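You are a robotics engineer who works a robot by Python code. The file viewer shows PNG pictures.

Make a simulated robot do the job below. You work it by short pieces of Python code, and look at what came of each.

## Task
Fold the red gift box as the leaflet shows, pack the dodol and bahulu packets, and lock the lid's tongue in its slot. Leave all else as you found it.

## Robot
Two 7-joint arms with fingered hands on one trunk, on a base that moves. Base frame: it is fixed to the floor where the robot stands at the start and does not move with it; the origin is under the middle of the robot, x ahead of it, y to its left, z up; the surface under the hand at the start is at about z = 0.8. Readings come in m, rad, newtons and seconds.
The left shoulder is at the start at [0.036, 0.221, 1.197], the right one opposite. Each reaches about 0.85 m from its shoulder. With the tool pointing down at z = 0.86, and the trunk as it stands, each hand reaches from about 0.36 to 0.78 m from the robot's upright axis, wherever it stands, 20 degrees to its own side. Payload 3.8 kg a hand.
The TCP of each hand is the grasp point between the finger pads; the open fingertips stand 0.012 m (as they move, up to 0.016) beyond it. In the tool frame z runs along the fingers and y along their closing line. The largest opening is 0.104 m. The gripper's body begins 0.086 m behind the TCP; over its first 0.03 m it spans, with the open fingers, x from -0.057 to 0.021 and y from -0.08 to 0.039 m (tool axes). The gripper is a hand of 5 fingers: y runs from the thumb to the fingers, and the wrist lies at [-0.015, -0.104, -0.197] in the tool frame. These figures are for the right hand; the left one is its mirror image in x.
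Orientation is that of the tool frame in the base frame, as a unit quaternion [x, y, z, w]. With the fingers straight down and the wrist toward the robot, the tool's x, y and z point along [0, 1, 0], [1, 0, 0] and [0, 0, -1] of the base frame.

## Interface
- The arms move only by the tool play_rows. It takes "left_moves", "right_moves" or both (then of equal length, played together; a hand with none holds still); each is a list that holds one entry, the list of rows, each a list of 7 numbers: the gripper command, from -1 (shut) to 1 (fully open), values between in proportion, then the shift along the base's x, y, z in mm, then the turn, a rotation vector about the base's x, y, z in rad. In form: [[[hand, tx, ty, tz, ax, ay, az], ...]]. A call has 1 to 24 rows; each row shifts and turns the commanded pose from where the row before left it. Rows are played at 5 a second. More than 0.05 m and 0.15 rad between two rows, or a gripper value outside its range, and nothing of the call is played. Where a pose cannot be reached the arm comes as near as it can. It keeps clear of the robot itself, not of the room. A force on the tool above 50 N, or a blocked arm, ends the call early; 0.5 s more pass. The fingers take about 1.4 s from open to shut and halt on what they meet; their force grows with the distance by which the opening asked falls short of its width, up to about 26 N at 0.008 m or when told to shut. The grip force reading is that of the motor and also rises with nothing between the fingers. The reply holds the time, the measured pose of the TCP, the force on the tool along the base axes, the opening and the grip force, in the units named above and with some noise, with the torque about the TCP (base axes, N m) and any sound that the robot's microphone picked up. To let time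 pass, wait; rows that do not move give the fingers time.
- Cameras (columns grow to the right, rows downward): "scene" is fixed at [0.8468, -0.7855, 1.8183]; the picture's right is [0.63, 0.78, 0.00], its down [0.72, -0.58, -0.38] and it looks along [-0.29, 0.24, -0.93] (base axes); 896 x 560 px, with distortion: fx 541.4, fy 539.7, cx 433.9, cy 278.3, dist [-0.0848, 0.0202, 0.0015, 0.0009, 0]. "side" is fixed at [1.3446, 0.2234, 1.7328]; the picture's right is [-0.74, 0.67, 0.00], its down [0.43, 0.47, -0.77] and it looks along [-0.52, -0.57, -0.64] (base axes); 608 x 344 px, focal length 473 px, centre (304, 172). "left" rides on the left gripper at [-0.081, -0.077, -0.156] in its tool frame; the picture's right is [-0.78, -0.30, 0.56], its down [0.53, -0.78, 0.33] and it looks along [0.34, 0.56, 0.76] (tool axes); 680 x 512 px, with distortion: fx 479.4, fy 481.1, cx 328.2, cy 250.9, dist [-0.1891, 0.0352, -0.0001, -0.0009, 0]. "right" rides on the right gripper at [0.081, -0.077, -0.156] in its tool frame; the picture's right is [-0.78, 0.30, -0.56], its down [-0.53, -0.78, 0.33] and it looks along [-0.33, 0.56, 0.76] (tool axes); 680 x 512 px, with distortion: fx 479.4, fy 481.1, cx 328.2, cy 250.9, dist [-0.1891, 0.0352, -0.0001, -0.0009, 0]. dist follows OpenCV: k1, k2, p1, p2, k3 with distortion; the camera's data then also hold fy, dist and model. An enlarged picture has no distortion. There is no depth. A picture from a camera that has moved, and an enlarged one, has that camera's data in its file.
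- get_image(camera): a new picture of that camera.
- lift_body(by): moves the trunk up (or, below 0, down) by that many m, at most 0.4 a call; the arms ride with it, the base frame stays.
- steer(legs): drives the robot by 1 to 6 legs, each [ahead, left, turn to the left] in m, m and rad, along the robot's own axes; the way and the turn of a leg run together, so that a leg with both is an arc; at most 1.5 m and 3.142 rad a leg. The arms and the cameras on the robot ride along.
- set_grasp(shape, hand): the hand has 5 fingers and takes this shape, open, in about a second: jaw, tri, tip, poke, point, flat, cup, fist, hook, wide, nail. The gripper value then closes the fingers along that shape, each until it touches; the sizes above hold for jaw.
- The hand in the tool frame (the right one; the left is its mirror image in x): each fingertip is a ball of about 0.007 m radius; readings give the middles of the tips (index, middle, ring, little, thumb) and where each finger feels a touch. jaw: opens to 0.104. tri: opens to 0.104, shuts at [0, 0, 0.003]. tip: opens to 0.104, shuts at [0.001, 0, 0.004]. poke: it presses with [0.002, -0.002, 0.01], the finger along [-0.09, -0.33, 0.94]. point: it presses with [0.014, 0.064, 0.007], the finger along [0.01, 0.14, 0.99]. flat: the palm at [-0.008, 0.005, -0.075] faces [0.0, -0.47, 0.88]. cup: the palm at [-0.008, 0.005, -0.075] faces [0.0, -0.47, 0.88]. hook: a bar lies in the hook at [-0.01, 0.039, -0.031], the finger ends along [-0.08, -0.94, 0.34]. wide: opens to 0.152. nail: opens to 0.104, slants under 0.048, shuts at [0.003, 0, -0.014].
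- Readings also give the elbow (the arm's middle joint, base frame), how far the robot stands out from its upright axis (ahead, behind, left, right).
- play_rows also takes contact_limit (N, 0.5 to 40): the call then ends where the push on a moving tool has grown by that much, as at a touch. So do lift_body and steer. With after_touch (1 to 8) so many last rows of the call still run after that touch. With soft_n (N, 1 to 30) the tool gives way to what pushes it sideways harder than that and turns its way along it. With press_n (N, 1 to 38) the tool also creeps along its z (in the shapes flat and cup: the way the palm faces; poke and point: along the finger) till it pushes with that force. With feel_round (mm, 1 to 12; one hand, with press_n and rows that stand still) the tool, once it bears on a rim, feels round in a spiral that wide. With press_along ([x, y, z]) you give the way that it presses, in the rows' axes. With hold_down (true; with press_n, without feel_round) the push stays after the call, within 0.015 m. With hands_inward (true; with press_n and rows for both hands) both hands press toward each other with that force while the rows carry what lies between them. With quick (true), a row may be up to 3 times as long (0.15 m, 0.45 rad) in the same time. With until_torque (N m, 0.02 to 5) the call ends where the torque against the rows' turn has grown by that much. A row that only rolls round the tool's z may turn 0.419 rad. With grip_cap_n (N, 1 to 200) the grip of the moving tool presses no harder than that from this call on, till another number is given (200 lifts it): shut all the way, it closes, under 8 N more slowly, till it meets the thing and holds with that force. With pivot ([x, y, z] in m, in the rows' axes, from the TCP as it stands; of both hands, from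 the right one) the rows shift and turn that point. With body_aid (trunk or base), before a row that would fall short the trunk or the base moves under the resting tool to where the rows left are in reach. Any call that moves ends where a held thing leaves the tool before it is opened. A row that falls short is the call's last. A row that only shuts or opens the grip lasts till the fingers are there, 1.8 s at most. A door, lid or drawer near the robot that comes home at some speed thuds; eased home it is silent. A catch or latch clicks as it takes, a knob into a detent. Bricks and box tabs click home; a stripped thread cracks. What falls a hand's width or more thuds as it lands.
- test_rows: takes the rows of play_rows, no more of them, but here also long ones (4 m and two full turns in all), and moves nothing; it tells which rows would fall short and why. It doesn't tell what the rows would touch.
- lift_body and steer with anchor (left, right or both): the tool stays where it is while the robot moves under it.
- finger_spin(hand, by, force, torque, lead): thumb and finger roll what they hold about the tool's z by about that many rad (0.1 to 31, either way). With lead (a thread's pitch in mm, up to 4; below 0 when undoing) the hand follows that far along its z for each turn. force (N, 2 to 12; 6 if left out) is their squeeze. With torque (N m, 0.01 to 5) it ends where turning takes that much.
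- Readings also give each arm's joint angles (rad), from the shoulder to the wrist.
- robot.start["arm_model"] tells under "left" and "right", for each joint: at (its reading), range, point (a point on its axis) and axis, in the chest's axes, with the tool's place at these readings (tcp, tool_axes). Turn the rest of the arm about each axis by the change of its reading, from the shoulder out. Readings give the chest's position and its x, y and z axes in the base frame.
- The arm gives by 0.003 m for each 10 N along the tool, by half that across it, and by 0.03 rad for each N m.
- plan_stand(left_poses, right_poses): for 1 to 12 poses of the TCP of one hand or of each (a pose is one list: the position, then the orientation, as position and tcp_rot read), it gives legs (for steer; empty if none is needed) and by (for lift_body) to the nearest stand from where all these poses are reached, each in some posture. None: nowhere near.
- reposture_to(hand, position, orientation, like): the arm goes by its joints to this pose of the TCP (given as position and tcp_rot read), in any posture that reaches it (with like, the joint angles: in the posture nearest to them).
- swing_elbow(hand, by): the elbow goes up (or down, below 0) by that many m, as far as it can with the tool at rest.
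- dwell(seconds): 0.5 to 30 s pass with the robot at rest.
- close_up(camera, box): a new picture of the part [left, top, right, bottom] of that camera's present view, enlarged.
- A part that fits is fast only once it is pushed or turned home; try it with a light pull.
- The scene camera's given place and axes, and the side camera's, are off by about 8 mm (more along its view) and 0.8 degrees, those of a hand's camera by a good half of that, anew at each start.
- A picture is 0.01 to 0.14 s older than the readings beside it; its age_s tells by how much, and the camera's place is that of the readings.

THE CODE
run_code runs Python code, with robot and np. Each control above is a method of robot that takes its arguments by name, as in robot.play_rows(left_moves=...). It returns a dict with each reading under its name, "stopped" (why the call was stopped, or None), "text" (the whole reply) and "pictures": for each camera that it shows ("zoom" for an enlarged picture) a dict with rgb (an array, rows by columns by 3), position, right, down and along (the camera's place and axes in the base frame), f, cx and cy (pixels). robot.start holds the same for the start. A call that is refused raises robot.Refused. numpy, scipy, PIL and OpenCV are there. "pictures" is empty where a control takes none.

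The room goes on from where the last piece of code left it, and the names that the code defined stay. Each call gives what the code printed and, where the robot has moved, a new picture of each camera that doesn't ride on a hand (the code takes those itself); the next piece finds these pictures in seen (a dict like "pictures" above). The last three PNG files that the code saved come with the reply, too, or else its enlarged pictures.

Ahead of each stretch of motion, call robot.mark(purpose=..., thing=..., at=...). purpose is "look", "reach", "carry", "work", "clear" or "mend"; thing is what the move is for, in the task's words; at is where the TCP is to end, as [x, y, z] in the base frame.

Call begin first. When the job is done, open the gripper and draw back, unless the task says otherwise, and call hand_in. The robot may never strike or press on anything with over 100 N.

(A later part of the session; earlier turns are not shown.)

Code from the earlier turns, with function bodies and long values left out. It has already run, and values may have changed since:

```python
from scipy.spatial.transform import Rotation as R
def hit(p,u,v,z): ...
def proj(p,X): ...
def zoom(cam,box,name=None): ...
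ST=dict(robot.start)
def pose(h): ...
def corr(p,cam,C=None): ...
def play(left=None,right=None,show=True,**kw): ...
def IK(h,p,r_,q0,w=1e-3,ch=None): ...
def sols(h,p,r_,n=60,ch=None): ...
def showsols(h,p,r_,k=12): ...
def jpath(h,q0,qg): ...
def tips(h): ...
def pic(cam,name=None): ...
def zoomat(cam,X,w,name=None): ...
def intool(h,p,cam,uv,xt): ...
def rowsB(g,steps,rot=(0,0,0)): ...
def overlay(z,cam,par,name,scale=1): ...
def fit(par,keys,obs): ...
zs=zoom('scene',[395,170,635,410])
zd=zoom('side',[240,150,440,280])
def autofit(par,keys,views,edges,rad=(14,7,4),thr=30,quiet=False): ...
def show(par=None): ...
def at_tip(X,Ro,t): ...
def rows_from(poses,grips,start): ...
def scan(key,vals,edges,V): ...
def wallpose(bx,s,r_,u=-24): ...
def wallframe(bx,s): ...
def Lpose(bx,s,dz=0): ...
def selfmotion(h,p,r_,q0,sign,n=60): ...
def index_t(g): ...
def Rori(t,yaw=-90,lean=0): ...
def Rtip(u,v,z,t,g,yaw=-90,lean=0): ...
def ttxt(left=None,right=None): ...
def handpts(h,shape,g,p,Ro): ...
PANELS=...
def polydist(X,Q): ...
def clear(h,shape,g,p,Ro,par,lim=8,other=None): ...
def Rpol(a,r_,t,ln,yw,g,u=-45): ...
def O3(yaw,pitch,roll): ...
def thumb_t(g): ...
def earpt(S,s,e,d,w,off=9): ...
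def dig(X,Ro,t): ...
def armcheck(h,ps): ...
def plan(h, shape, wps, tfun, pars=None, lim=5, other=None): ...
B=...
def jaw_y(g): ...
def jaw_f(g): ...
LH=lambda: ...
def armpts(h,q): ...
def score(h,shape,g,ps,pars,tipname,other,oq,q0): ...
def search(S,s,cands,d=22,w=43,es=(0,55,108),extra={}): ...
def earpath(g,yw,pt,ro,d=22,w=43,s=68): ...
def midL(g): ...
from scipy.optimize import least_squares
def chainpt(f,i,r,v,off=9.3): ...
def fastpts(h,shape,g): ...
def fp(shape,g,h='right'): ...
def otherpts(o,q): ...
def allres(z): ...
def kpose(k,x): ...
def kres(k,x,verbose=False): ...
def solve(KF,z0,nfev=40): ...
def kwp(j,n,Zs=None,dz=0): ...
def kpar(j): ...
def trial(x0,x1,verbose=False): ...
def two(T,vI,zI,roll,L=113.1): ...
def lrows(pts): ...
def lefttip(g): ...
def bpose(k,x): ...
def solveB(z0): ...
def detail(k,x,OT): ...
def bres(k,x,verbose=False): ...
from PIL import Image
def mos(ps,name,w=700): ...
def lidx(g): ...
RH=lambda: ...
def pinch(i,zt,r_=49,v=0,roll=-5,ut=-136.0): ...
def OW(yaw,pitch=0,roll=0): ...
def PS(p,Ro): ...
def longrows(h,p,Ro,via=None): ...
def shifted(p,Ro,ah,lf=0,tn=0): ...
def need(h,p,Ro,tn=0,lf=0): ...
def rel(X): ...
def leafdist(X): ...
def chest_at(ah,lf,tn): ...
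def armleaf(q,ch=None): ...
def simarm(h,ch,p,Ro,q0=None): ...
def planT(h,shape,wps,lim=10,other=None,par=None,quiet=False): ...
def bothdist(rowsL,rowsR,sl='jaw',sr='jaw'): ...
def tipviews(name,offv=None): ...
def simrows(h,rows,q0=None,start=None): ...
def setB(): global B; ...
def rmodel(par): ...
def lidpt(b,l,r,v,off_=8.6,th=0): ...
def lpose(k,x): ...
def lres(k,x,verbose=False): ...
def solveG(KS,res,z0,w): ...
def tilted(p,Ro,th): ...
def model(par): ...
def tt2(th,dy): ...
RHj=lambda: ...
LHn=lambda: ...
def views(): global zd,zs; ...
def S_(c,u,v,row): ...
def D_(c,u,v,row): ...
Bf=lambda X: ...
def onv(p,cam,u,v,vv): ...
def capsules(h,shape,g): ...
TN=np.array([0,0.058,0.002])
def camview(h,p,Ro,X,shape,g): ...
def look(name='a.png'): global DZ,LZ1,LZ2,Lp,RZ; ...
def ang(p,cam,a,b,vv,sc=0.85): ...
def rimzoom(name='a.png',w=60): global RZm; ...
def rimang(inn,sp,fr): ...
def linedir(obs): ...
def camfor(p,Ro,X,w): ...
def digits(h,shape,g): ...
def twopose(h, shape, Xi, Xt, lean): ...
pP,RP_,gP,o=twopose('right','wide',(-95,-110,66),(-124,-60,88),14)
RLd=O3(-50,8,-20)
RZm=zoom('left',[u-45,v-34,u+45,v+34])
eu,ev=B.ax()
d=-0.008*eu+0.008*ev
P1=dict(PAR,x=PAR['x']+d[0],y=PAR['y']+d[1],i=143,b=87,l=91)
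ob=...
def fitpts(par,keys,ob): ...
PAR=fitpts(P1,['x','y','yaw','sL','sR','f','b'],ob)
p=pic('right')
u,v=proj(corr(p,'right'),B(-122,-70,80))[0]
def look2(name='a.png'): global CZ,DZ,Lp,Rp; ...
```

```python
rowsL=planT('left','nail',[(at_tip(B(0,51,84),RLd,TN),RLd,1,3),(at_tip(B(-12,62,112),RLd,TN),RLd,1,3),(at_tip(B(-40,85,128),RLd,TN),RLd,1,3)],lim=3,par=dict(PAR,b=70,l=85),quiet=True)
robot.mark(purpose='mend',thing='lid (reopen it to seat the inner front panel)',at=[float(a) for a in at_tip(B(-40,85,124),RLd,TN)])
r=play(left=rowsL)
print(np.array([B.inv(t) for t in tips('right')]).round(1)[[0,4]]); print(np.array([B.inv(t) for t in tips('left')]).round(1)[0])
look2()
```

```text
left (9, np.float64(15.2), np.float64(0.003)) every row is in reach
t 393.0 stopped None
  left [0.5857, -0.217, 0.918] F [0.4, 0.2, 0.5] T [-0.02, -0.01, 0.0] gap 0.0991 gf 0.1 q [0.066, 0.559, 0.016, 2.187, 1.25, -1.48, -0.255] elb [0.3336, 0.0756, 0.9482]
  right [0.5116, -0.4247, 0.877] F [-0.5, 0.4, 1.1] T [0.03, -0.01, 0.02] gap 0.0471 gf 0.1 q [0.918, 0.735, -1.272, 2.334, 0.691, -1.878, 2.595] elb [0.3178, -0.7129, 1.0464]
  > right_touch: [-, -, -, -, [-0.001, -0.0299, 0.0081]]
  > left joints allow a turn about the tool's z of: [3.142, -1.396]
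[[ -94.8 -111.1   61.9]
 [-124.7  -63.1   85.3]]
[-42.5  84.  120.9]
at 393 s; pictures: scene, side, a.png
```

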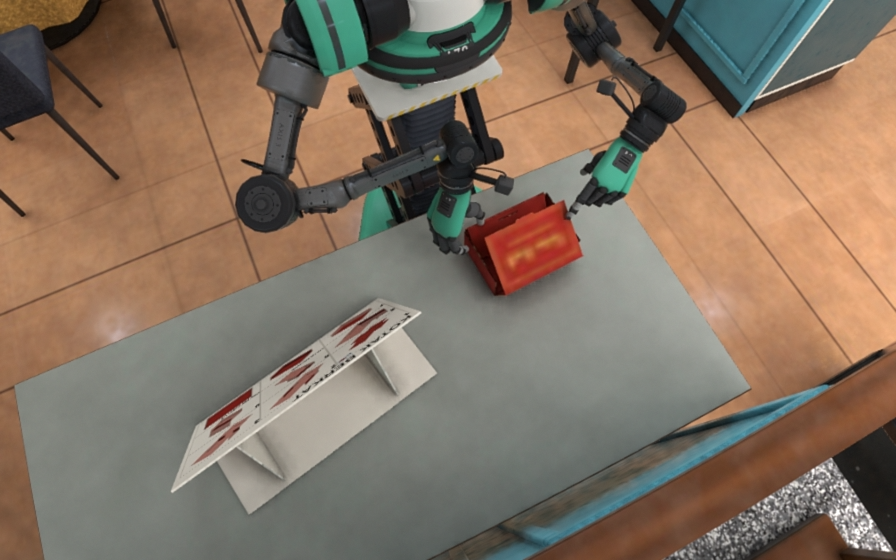

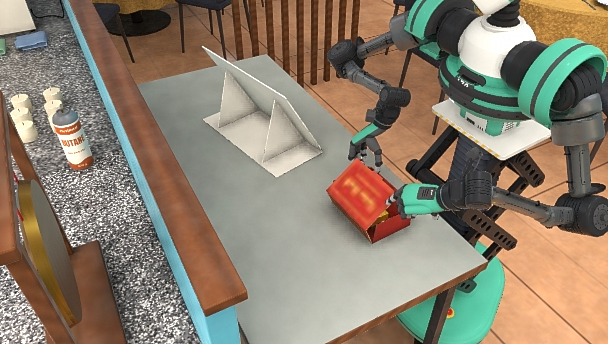

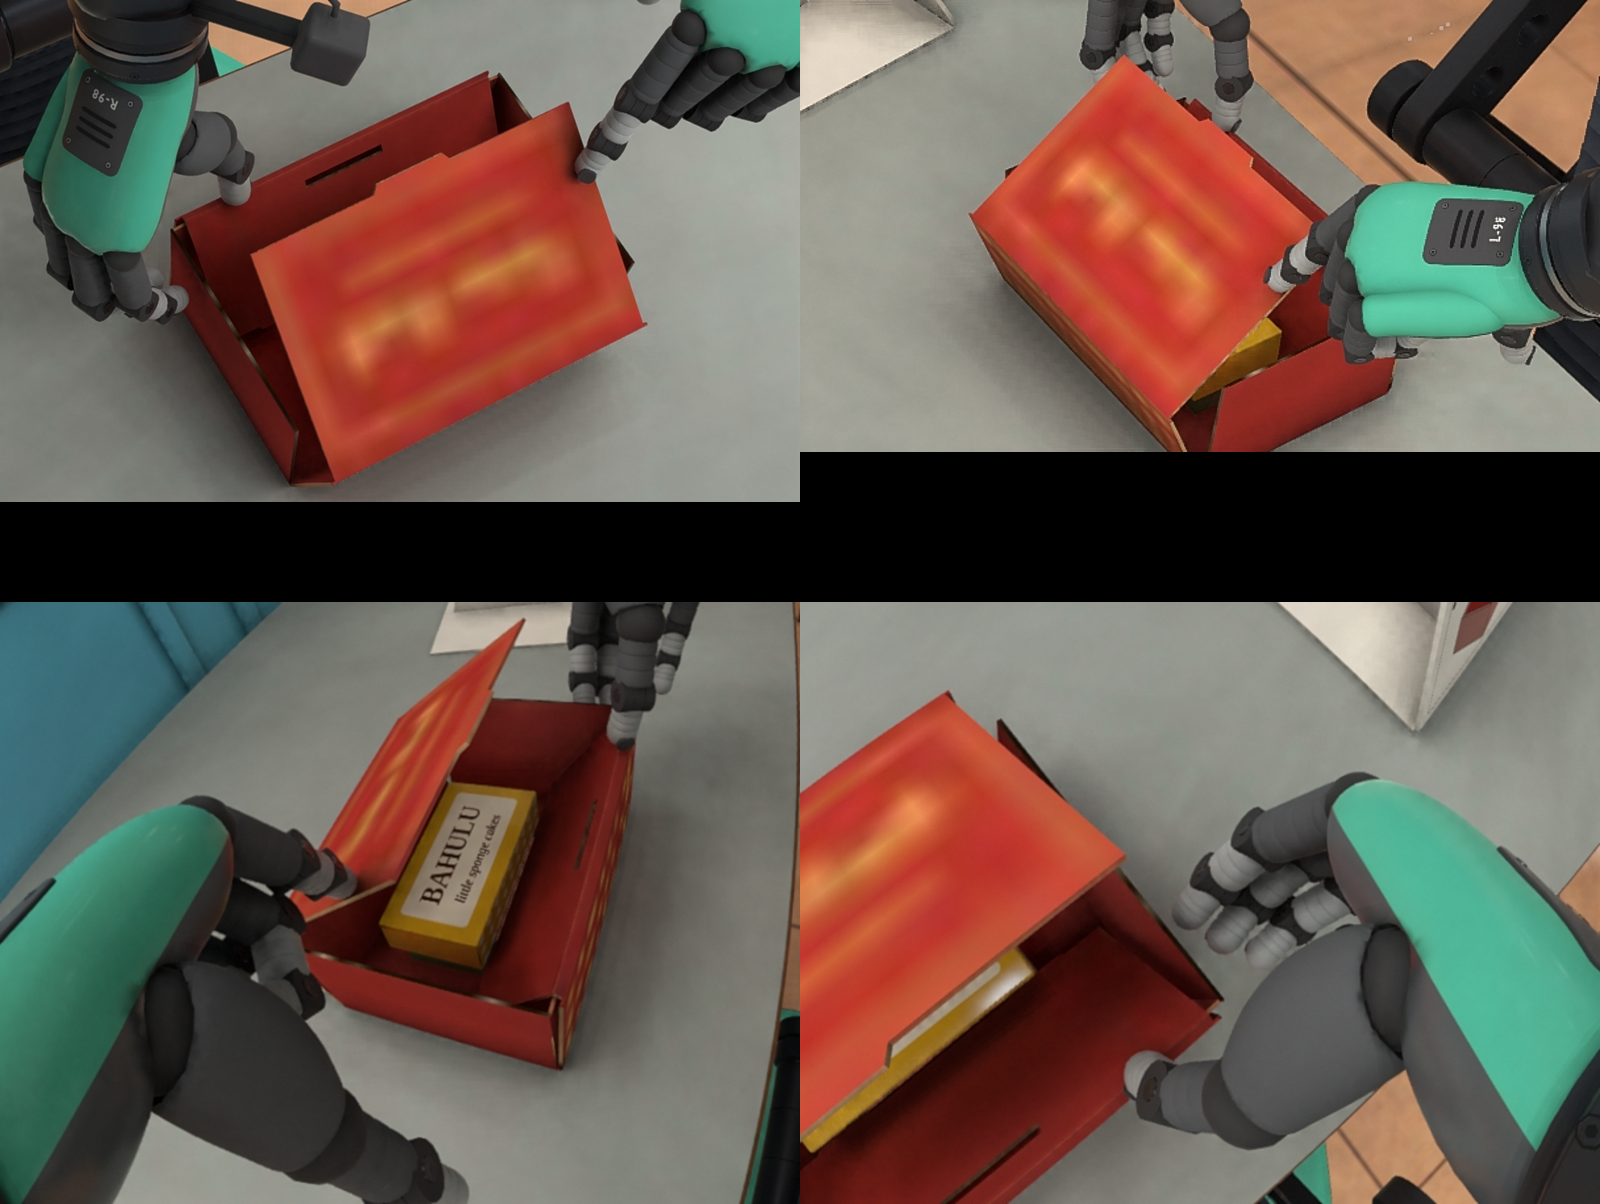

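```python
sS=896/800;sD=608/800
ob=[(corr(CZ,'scene'),n,u*sS,v*sS) for n,u,v in [('lidL',568,102),('lidR',251,253),('backL',647,324),('backR',333,483),('floorRB',291,485),('frontL',489,72),('frontR',176,219),('sideLF',499,75),('sideRF',171,230),('sideRB',297,433),('sideLB',633,263),('slotAR',306,181),('slotBR',307,186),('slotAL',380,146),('slotBL',382,151)]]
ob+=[(corr(DZ,'side'),n,(u-800)*sD,v*sD) for n,u,v in [('lidR',1123,55),('backR',969,213),('backL',1171,418),('sideLB',1224,389),('floorRB',1000,276)]]
PAR=fitpts(dict(PAR,b=70,l=80,i=143),['x','y','yaw','sL','sR','f','b','l'],ob);setB()
a=zoom('left',[300,130,520,360]);b_=zoom('right',[100,230,400,500]);c=zoomat('scene',B(-85,-70,20),70);d=zoomat('side',B(-40,70,30),70)
print([np.array(z['rgb']).shape for z in (a,b_,c,d)])
mos([a,b_,c,d],'a.png',w=800);LA,RA,CA=a,b_,c
```

```text
{'x': 0.6415, 'y': -0.3583, 'yaw': -11.1187, 'sL': 86.2767, 'sR': 86.2302, 'f': 89.403, 'b': 67.7009, 'l': 75.2924} [ 0.2 -0.4 -0.2  2.   0.4 -0.8 -1.4  1.   0.2  1.2  0.4  0.1  1.1  1.9
  0.2 -1.3  0.2  0.1 -0.4 -0.5  0.4  0.5 -2.2 -0.7 -1.3  1.3  0.5 -2.4
  0.1 -0.3  0.8 -0.2  0.4 -0.9 -0.1  1.8 -0.7 -1.   2.4  0.5]
[(513, 680, 3), (513, 680, 3), (563, 896, 3), (344, 608, 3)]
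at 393 s; pictures: a.png
```

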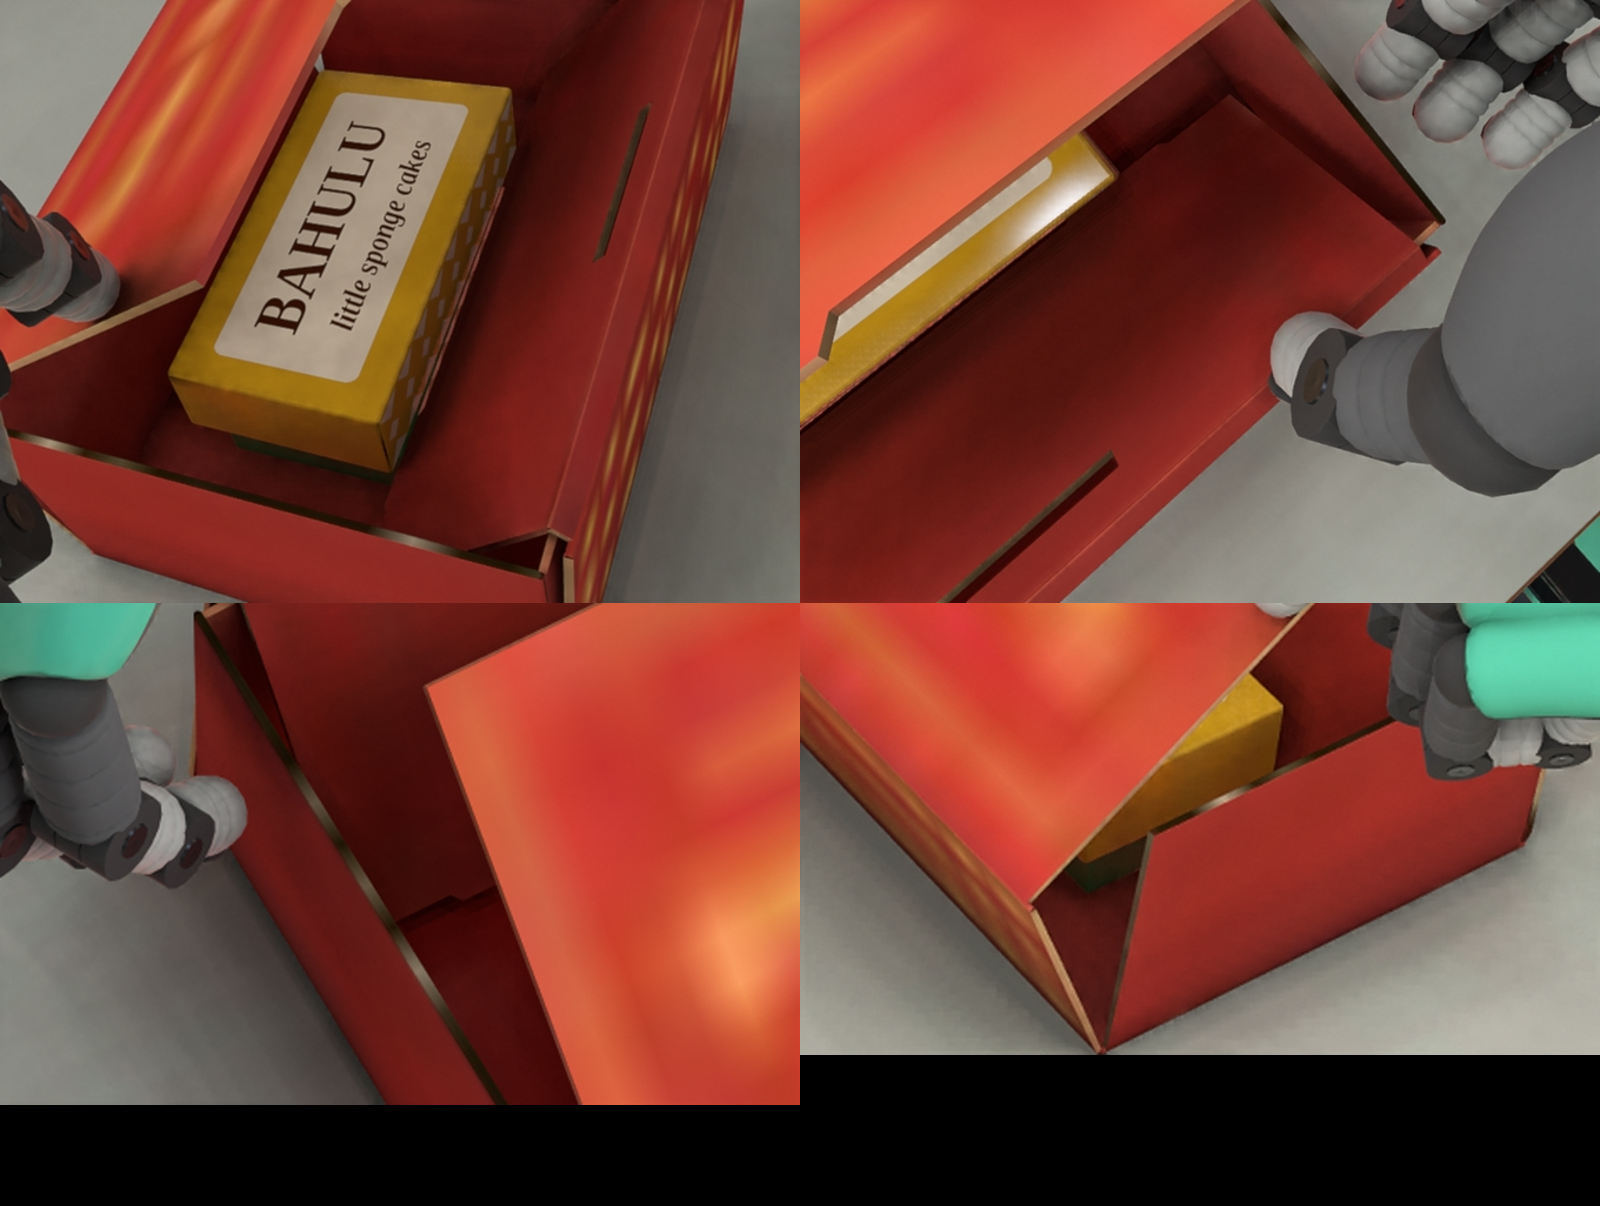

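```python
a=zoom('left',[380,170,500,340]);im=Image.fromarray(a['rgb']);arr=(255*(np.array(im)/255.)**0.6).astype('uint8');Image.fromarray(arr).resize((1360,int(1360*im.height/im.width)),Image.BICUBIC).save('a.png');LA=a;print(im.size)
b_=zoom('right',[60,250,300,440]);arr=(255*(np.array(b_['rgb'])/255.)**0.55).astype('uint8');Image.fromarray(arr).resize((1360,1026),Image.BICUBIC).save('b.png');RA=b_
```

```text
(680, 513)
at 393 s; pictures: a.png, b.png
```

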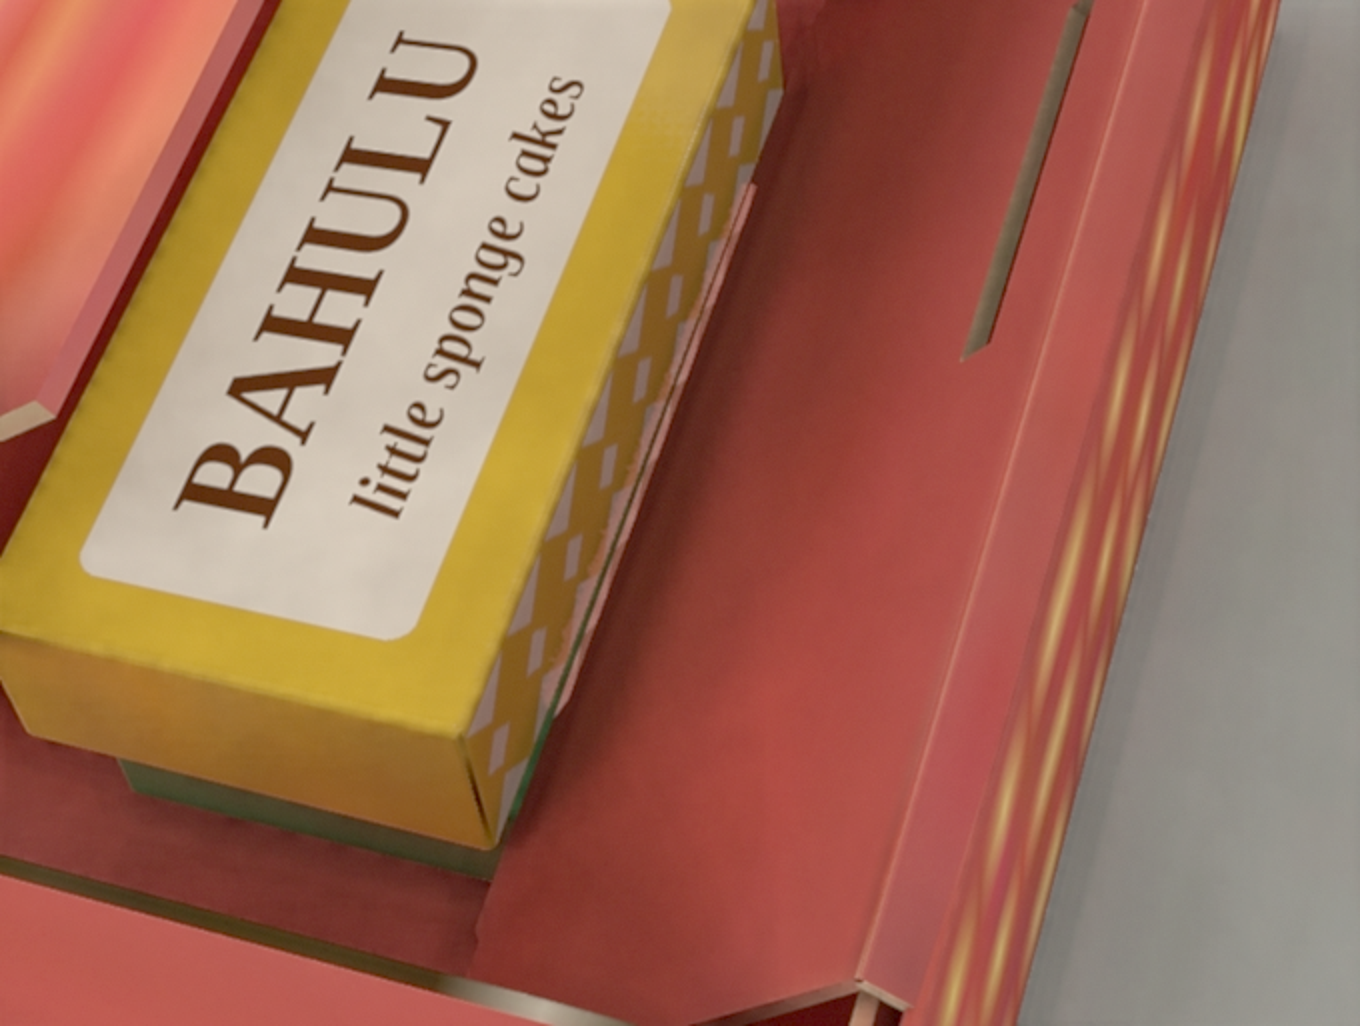

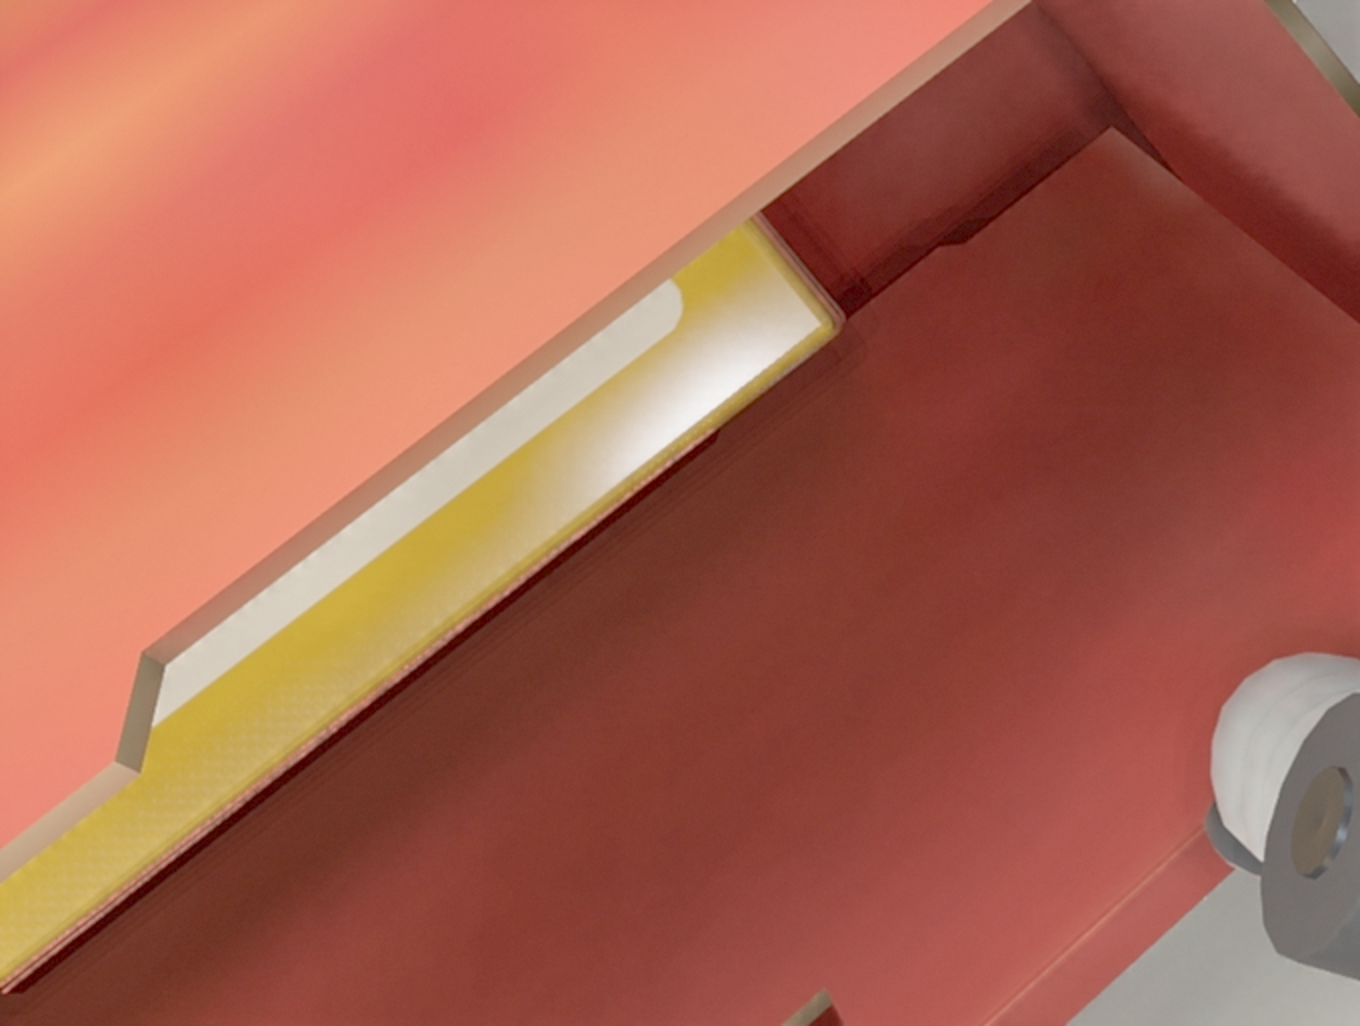

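```python
PAR['i']=138
def lidneed(h,shape,g,p,Ro,par):
    # least opening (back wall and lid 2:1) that clears the hand by 2 mm
    X,rs,ns=handpts(h,shape,g,p,Ro)
    for d in np.arange(0,60,1.5):
        N=rmodel(dict(par,b=par['b']-d,l=par['l']-d/2));dd=polydist(X,np.array([N[a] for a in PANELS['lid']]))*1000-rs-0.75
        if dd.min()>2: return float(d),ns[dd.argmin()]
    return 99,''
def TL(X,o): 
    Ro=O3(*o);return at_tip(B(*X),Ro,TN),Ro
pS,RS,gS,o=twopose('left','nail',(-93,-9.5,56),(-97,107,60),21);print(o,gS)
wps=[(*TL((-62,108,122),(-56,6,-12)),1,2),(*TL((-105,104,108),(-74,3,12)),1,4),(*TL((-110,50,95),(-85,0,24)),1,4),(*TL((-106,-4,76),(-88,-1,24)),1,4),(pS,RS,1,3)]
rowsL=planT('left','nail',wps,lim=6)
p,r_=pose('left')
for k,row in enumerate(rowsL):
    p=p+np.array(row[1:4])/1000;r_=R.from_rotvec(row[4:])*r_;print(k+1,B.inv(p+r_.apply(TN)).round(0),lidneed('left','nail',1,p,r_,PAR),end='; ')
print(armcheck('left',[(w[0],w[1]) for w in wps]))
```

```text
(np.float64(-88.2), np.float64(-1.5), 21) 0.978
 row 1 idx0-lid:3
 row 14 idx0-inner:3 idx1-inner:5
 row 15 thb0-sideL:5 idx0-inner:1 idx1-inner:3
 row 16 thb0-sideL:2 idx0-inner:0 idx1-inner:3 lit1-lid:3 lit2-lid:2
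 row 17 thb0-sideL:2 thb1-sideL:2 idx0-inner:-1 idx1-inner:3 lit0-lid:5 lit1-lid:3 lit2-lid:-2
left (17, np.float64(19.5), np.float64(0.126)) left hand would fall short: row 9 (row 9: joint 4 at its end (1 is at the shoulder); short by 0.017 m and 0.07 rad; another posture of the arm reaches the last pose; with
1 [-52. 100. 122.] (0.0, np.str_('idx0')); 2 [-62. 108. 122.] (0.0, np.str_('idx0')); 3 [-73. 108. 121.] (0.0, np.str_('idx1')); 4 [-85. 107. 117.] (0.0, np.str_('idx1')); 5 [-97. 106. 113.] (0.0, np.str_('idx1')); 6 [-105.  104.  108.] (0.0, np.str_('idx1')); 7 [-108.   97.  105.] (0.0, np.str_('idx1')); 8 [-109.   83.  102.] (0.0, np.str_('ring2')); 9 [-110.   66.   99.] (0.0, np.str_('ring2')); 10 [-110.   50.   95.] (0.0, np.str_('ring2')); 11 [-109.   35.   91.] (0.0, np.str_('lit2')); 12 [-108.   18.   87.] (0.0, np.str_('lit2')); 13 [-107.    4.   81.] (0.0, np.str_('lit2')); 14 [-106.   -4.   76.] (0.0, np.str_('lit2')); 15 [-104.   -8.   70.] (0.0, np.str_('lit2')); 16 [-99. -10.  64.] (0.0, np.str_('lit2')); 17 [-93. -10.  57.] (1.5, np.str_('lit2')); ([(0.26, np.float64(0.0)), (0.03, np.float64(0.0)), (0.0, np.float64(0.002)), (0.08, np.float64(0.0)), (0.19, np.float64(0.0))], array([ 0.1 ,  0.58, -0.47,  2.33,  0.74, -1.3 , -0.84]))
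at 393 s; pictures: scene, side
```

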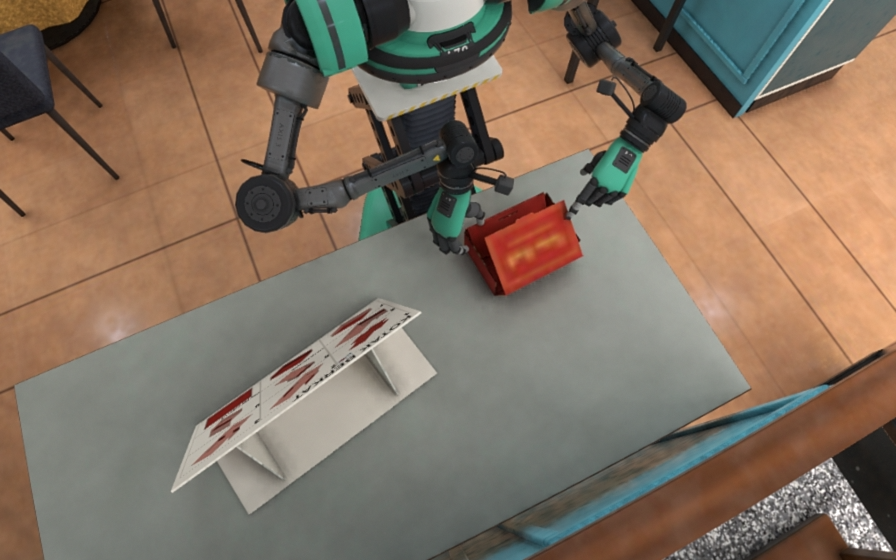

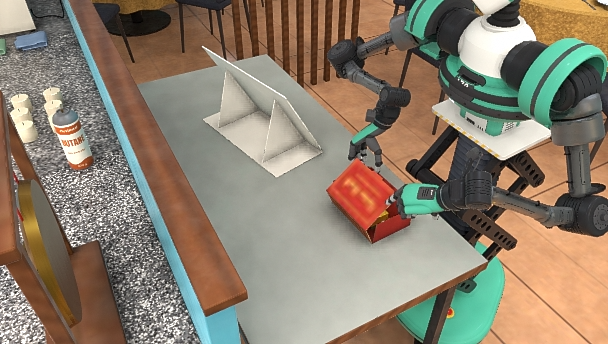

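```python
wps=[(*TL((-60,106,121),(-56,6,-13)),1,2),(*TL((-102,102,102),(-78,3,5)),1,4)]
rowsL=planT('left','nail',wps,lim=5)
robot.mark(purpose='mend',thing='inner front panel (push its tabs home)',at=[float(a) for a in pS])
r=play(left=rowsL)
look2()
```

```text
row 1 idx0-lid:2
left (6, np.float64(17.8), np.float64(0.12)) every row is in reach
t 394.5 stopped None
  left [0.5567, -0.1802, 0.9022] F [-0.4, -0.7, -0.1] T [0.03, -0.01, -0.02] gap 0.0992 gf 0.1 q [-0.089, 0.696, 0.051, 2.358, 1.23, -1.466, -0.787] elb [0.3057, 0.1169, 0.9713]
  right [0.5116, -0.4246, 0.8771] F [0.8, 0.6, 1.4] T [0.03, 0.0, 0.01] gap 0.047 gf 0.0 q [0.918, 0.733, -1.272, 2.334, 0.693, -1.88, 2.595] elb [0.319, -0.7086, 1.0433]
  > right_touch: [-, -, -, -, [-0.0008, -0.0298, 0.0086]]
  > left joints allow a turn about the tool's z of: [3.142, -0.349]
at 395 s; pictures: scene, side, a.png
```

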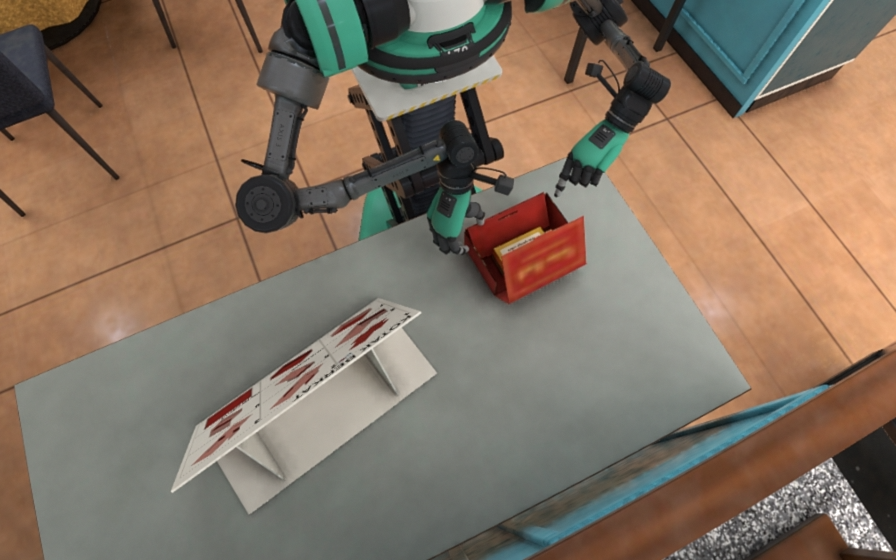

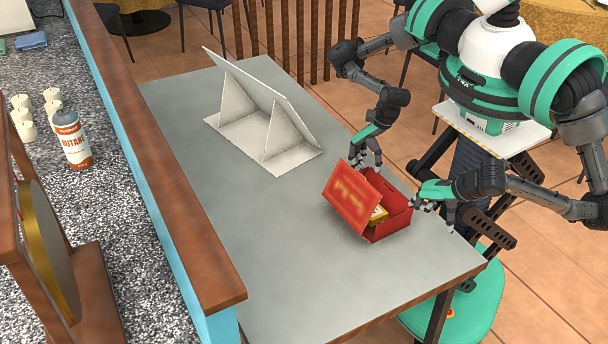

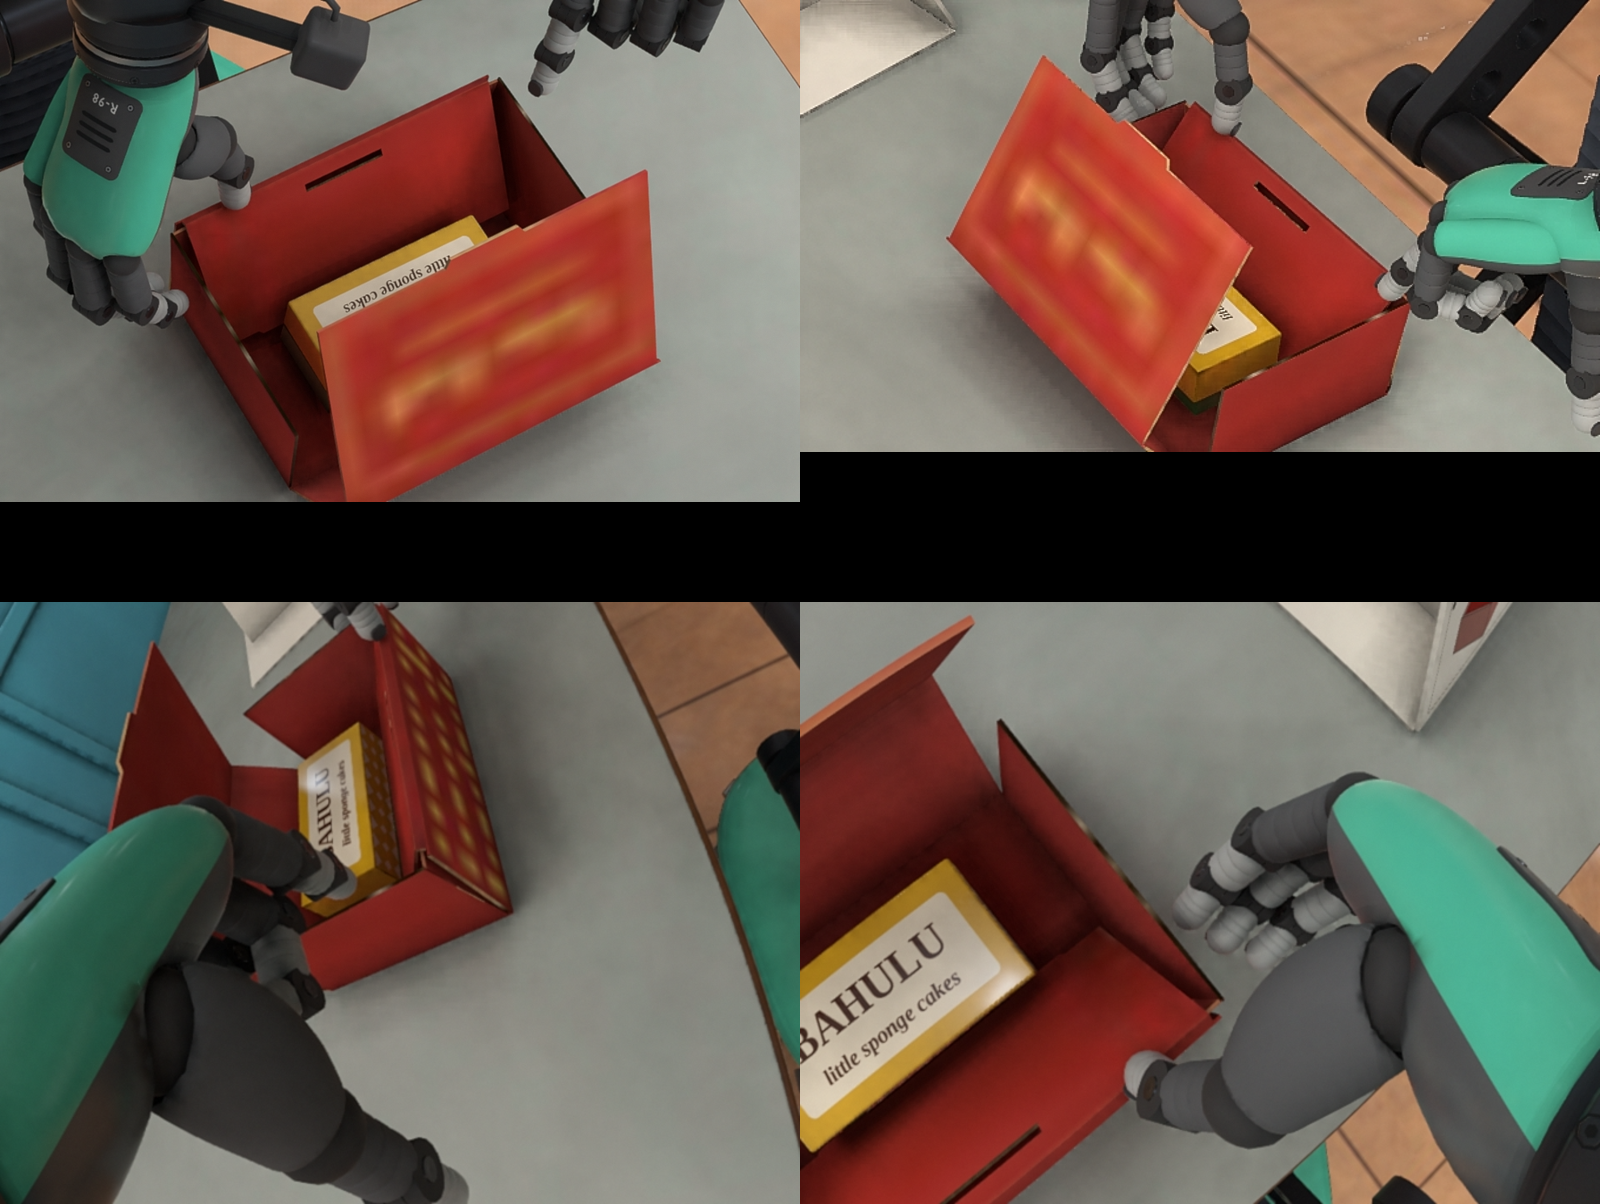

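```python
ob=[(corr(CZ,'scene'),n,u*sS,v*sS) for n,u,v in [('lidL',647,170),('lidR',319,329),('backL',660,360),('floorRB',291,488),('frontL',488,76),('frontR',176,222),('sideLF',499,79),('sideRF',171,234),('sideRB',297,436),('slotAR',305,185),('slotBR',307,190),('slotAL',380,150),('slotBL',382,155)]]
ob+=[(corr(DZ,'side'),n,(u-800)*sD,v*sD) for n,u,v in [('lidR',1044,56),('lidL',1252,247),('backR',947,237),('backL',1142,443),('sideLB',1221,391),('sideLF',1411,303),('floorLF',1390,395),('slotAR',1259,183),('slotAL',1309,226)]]
PAR=fitpts(dict(PAR,b=55,l=65),['x','y','yaw','sL','sR','f','b','l'],ob);setB()
q=corr(CZ,'scene')
for nm_,(u,v) in {'bahulu FL':(472,215),'bahulu FR':(287,303)}.items(): print(nm_,Bf(hit(q,u*sS,v*sS,0.803+0.042)))
PU=dict(PAR,sL=90,sR=90,f=90)
KL_=[((-91,-9,54),(-92,104,56),2,138),((-99,-11,45),(-92,101,52),-4,152),((-107,-10,38),(-92,101,50),-11,166),((-115.5,-9,33),(-92,101,48),-19,180)]
for Xi,Xt,lean,i_ in KL_:
    p,Ro,g,o=twopose('left','nail',Xi,Xt,lean);print(o,g,'|',clear('left','nail',g,p,Ro,dict(PU,i=i_),5),'|',lidneed('left','nail',g,p,Ro,PAR),armcheck('left',[(p,Ro)])[0])
print(np.array([B.inv(t) for t in tips('right')]).round(1))
```

```text
{'x': 0.6415, 'y': -0.3582, 'yaw': -11.2297, 'sL': 86.4077, 'sR': 86.2465, 'f': 89.1062, 'b': 52.2651, 'l': 65.606} [-0.3 -0.2 -1.5  2.4  0.4  0.3  0.   2.1  1.7 -0.4  0.9  1.8  0.5 -1.
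  0.5 -0.4 -0.6  0.2 -0.4 -1.5 -0.3  0.8  1.3 -3.   1.2 -0.7 -0.1 -1.2
 -0.4 -0.6  0.1 -0.7  1.8  2.3  1.1 -1.4 -0.5 -2.2 -3.  -1.1 -0.8 -2.7
  1.   0.2]
bahulu FL [-75.9  56.2  42. ]
bahulu FR [-76.9 -53.8  42. ]
(np.float64(-89.5), np.float64(-0.5), 2) 0.909 | thb0-sideL:4 thb1-sideL:5 idx0-inner:-0 | (0.0, np.str_('palm')) [(0.41, np.float64(0.0))]
(np.float64(-93.5), np.float64(-3.0), -4) 0.898 | thb0-sideL:1 thb1-sideL:-0 idx0-inner:-2 idx1-inner:3 | (0.0, np.str_('palm')) [(0.44, np.float64(0.0))]
(np.float64(-97.6), np.float64(-5.6), -11) 0.902 | thb0-sideL:1 thb1-sideL:-3 idx0-inner:-2 idx1-inner:1 | (0.0, np.str_('wrist')) [(0.34, np.float64(0.0))]
(np.float64(-101.9), np.float64(-7.1), -19) 0.918 | thb0-sideL:-1 thb1-sideL:-6 idx0-front:3 idx1-front:4 idx0-inner:-1 idx1-inner:1 idx2-inner:5 palm-lid:-3 wrist-lid:-11 | (4.5, np.str_('wrist')) [(0.25, np.float64(0.0))]
[[ -93.9 -111.2   62. ]
 [-108.9 -116.7   58.2]
 [-123.3 -125.1   58.3]
 [-137.4 -137.3   65.5]
 [-123.9  -62.4   83. ]]
at 395 s; pictures: none, as the robot has not moved
```

```python
IPt=np.array([0,-0.060,-0.022])
def ippose(IP,uz,lean):
    f=lambda x:(B.inv(at_tip(B(*IP),O3(x[0],x[1],lean),IPt)+O3(x[0],x[1],lean).apply(TN)))[[0,2]]-np.array(uz)
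    s=least_squares(f,[-92,-2]).x;Ro=O3(s[0],s[1],lean);return at_tip(B(*IP),Ro,IPt),Ro,s.round(1)
pS,RS,o=ippose((-92,111,73),(-90.5,57),2);print(o,B.inv(pS+RS.apply(TN)).round(1))
wps=[(*TL((-99,50,96),(-85,3,4)),1,3),(*TL((-94,-1,82),(-88,3,3)),1,3),(pS,RS,1,4)]
rowsL=planT('left','nail',wps,lim=4)
rowsR=rowsB(gP,[(-1,1,2),(-3,1.5,0),(-3,1.5,-0.5),(-2,1,-1.5),(-1,1,-2),(-0.5,0.5,-2),(0,0,-1.5)])
rowsR=[[gP,0,0,0,0,0,0]]*3+rowsR
print(bothdist(rowsL,rowsR,'nail','wide'))
r=play(left=rowsL,right=rowsR)
print(np.array([B.inv(t) for t in tips('right')]).round(1)[[0,4]]); print(np.array([B.inv(t) for t in tips('left')]).round(1)[[0,4]])
look2()
```

```text
[-89.7   3.9] [-90.5  -8.3  57. ]
 row 10 thb1-sideL:3 idx0-inner:2
left (10, np.float64(20.7), np.float64(0.044)) every row is in reach
[133, 116, 99, 80, 61, 52, 50, 48, 47, 48]
t 397.0 stopped None
  left [0.5591, -0.2904, 0.8569] F [-0.5, 1.6, -0.4] T [0.01, 0.0, -0.04] gap 0.0992 gf 0.1 q [0.244, 0.517, -0.407, 2.08, 1.114, -1.464, -0.846] elb [0.372, 0.0467, 0.9462]
  right [0.5031, -0.4145, 0.8725] F [-0.4, 0.1, 0.6] T [0.0, -0.02, 0.02] gap 0.0464 gf 0.0 q [0.899, 0.714, -1.297, 2.34, 0.66, -1.888, 2.621] elb [0.3174, -0.7049, 1.0396]
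  > left_touch: [-, -, -, -, [-0.0018, -0.0429, -0.0242]]
  > right_touch: [-, -, -, -, [0.0042, -0.0276, 0.0069]]
  > left joints allow a turn about the tool's z of: [2.967, -1.745]
  > right joints allow a turn about the tool's z of: [0.349, -0.698]
[[-104.2 -103.    57.5]
 [-135.1  -53.8   79.9]]
[[-90.4  -7.3  57.3]
 [-92.5 110.9  49.8]]
at 397 s; pictures: scene, side, a.png
```

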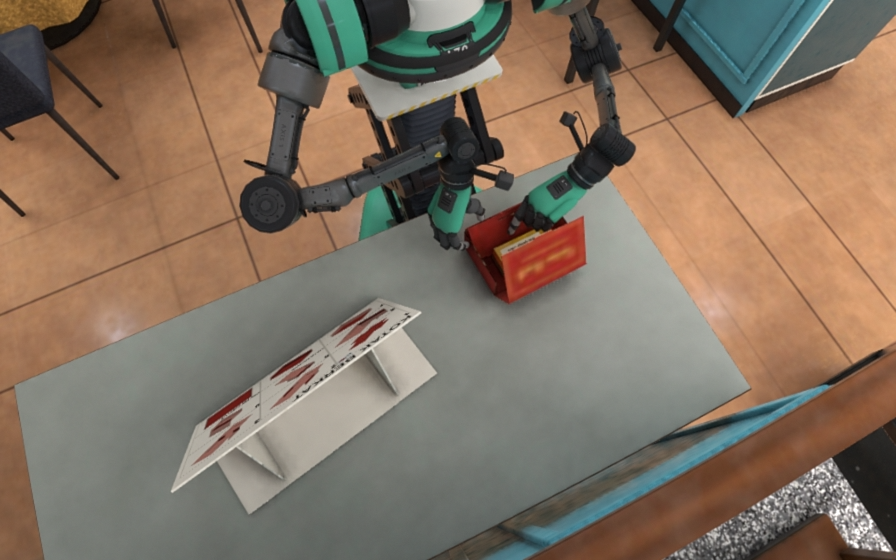

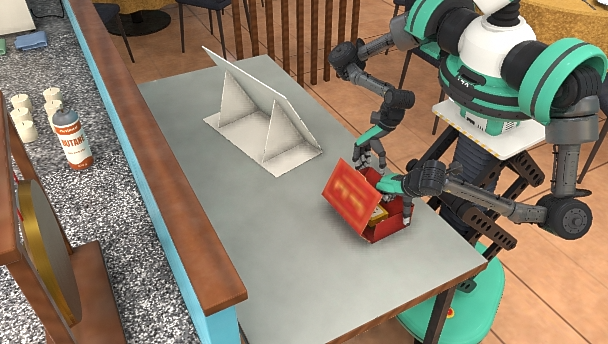

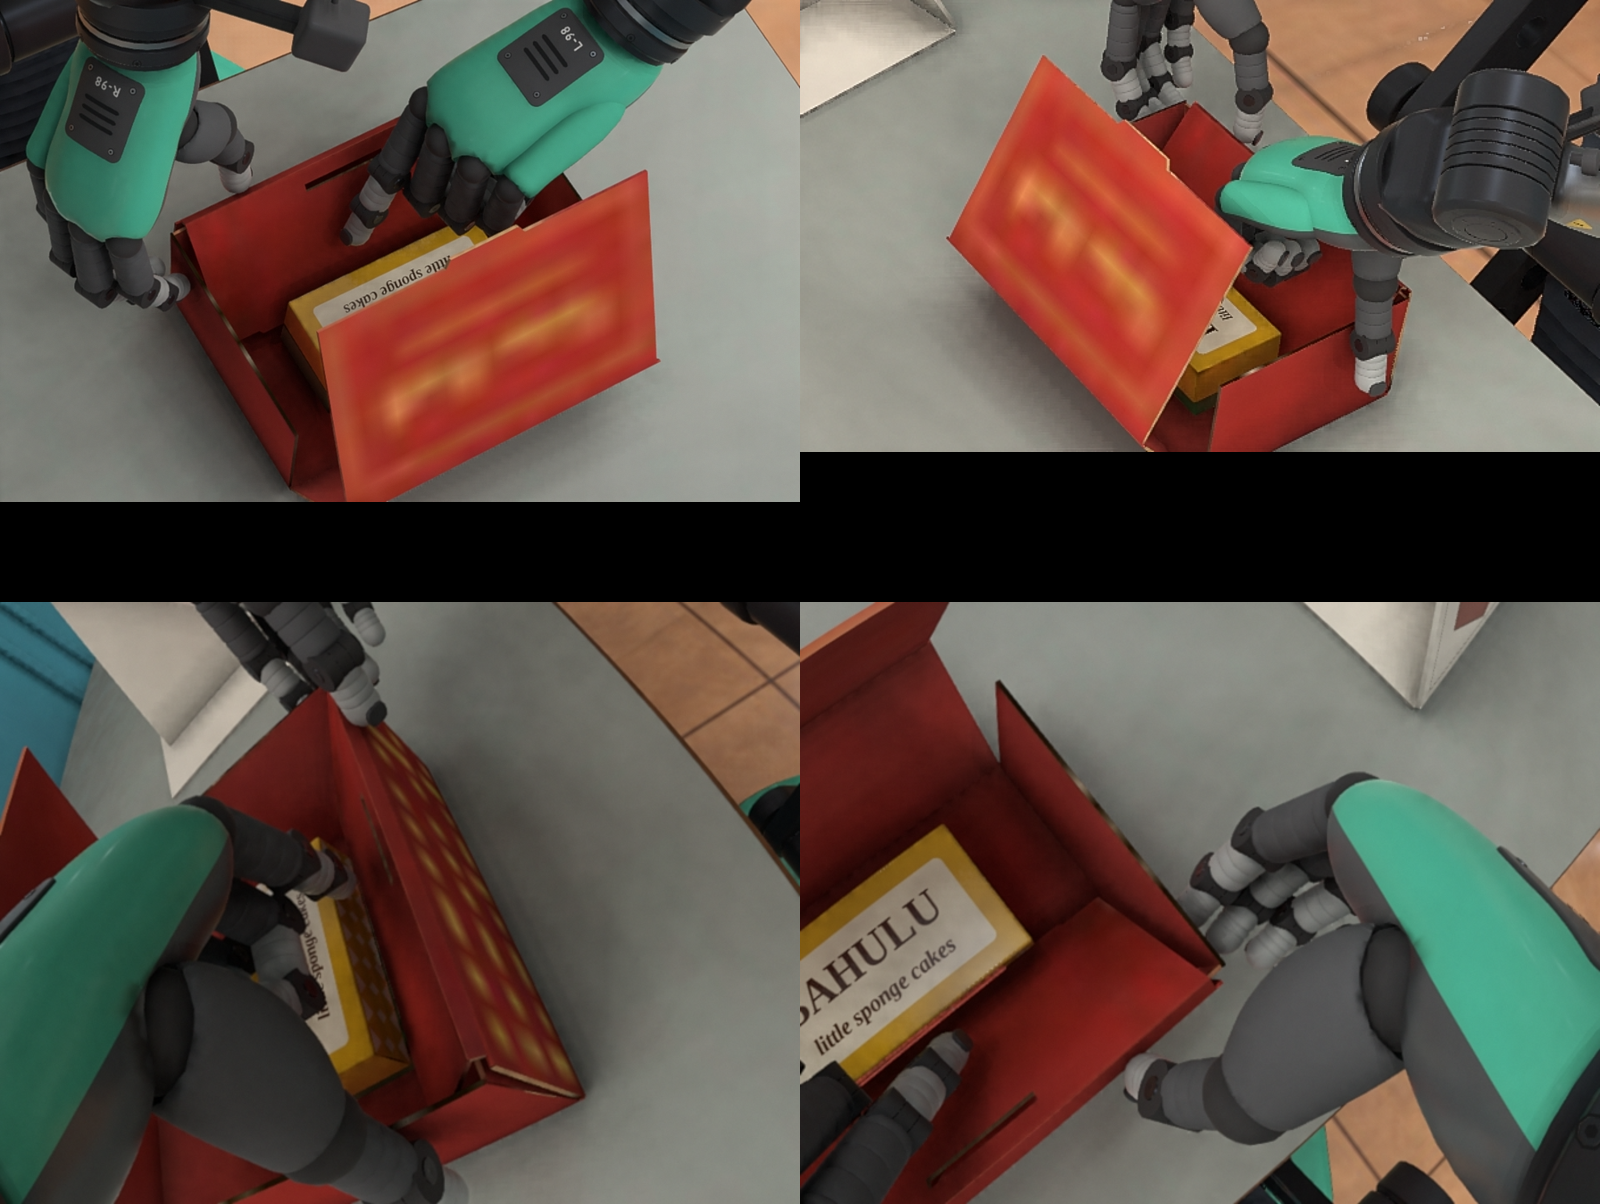

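```python
eu,ev=B.ax()
robot.mark(purpose='work',thing='red gift box (side walls upright, inner front panel home)',at=[float(a) for a in pose('left')[0]-0.007*ev])
r=play(left=rowsB(1,[(0,-1,0),(0,-1,0),(0,0,0),(0,0,0)]),press_n=5,press_along=[float(a) for a in -ev])
print(np.array([B.inv(t) for t in tips('right')]).round(1)[[0,4]]); print(np.array([B.inv(t) for t in tips('left')]).round(1)[[0,4]])
def corners(name='a.png'):
    global LZ1,RZ,CZ1,DZ1
    def zz(cam,X,w):
        p=pic(cam);u,v=proj(corr(p,cam),X)[0];h=w*512/680;u=min(max(u,w/2),680-w/2);v=min(max(v,h/2),512-h/2);return zoom(cam,[u-w/2,v-h/2,u+w/2,v+h/2])
    LZ1=zz('left',B(-124,92,74),90);RZ=zz('right',B(-120,-85,70),110);CZ1=zoomat('scene',B(-95,-60,35),100);DZ1=zoomat('side',B(-70,80,45),80)
    mos([LZ1,RZ,CZ1,DZ1],name,w=800)
corners()
```

```text
t 398.2 stopped None
  left [0.5579, -0.2979, 0.8561] F [0.6, 0.8, 0.1] T [0.0, 0.03, 0.01] gap 0.097 gf 0.1 q [0.257, 0.503, -0.426, 2.077, 1.098, -1.461, -0.834] elb [0.3709, 0.0432, 0.9435]
  right [0.5031, -0.4146, 0.8725] F [-1.5, 0.2, 1.3] T [-0.02, 0.0, 0.0] gap 0.0472 gf 0.0 q [0.899, 0.714, -1.297, 2.34, 0.66, -1.888, 2.621] elb [0.3174, -0.7049, 1.0396]
  > left_mean force: [0.19, 0.26, 0.11]
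  > left_touch: [-, -, -, -, [-0.0018, -0.0455, -0.0244]]
  > right_mean force: [-0.52, -0.24, 0.15]
  > right_touch: [-, -, -, -, [0.0054, -0.0269, 0.0069]]
  > left joints allow a turn about the tool's z of: [2.967, -1.745]
[[-104.2 -103.    57.5]
 [-134.9  -54.4   79.5]]
[[-90.1 -14.8  56.5]
 [-91.2 101.9  49.9]]
at 399 s; pictures: scene, side, a.png
```

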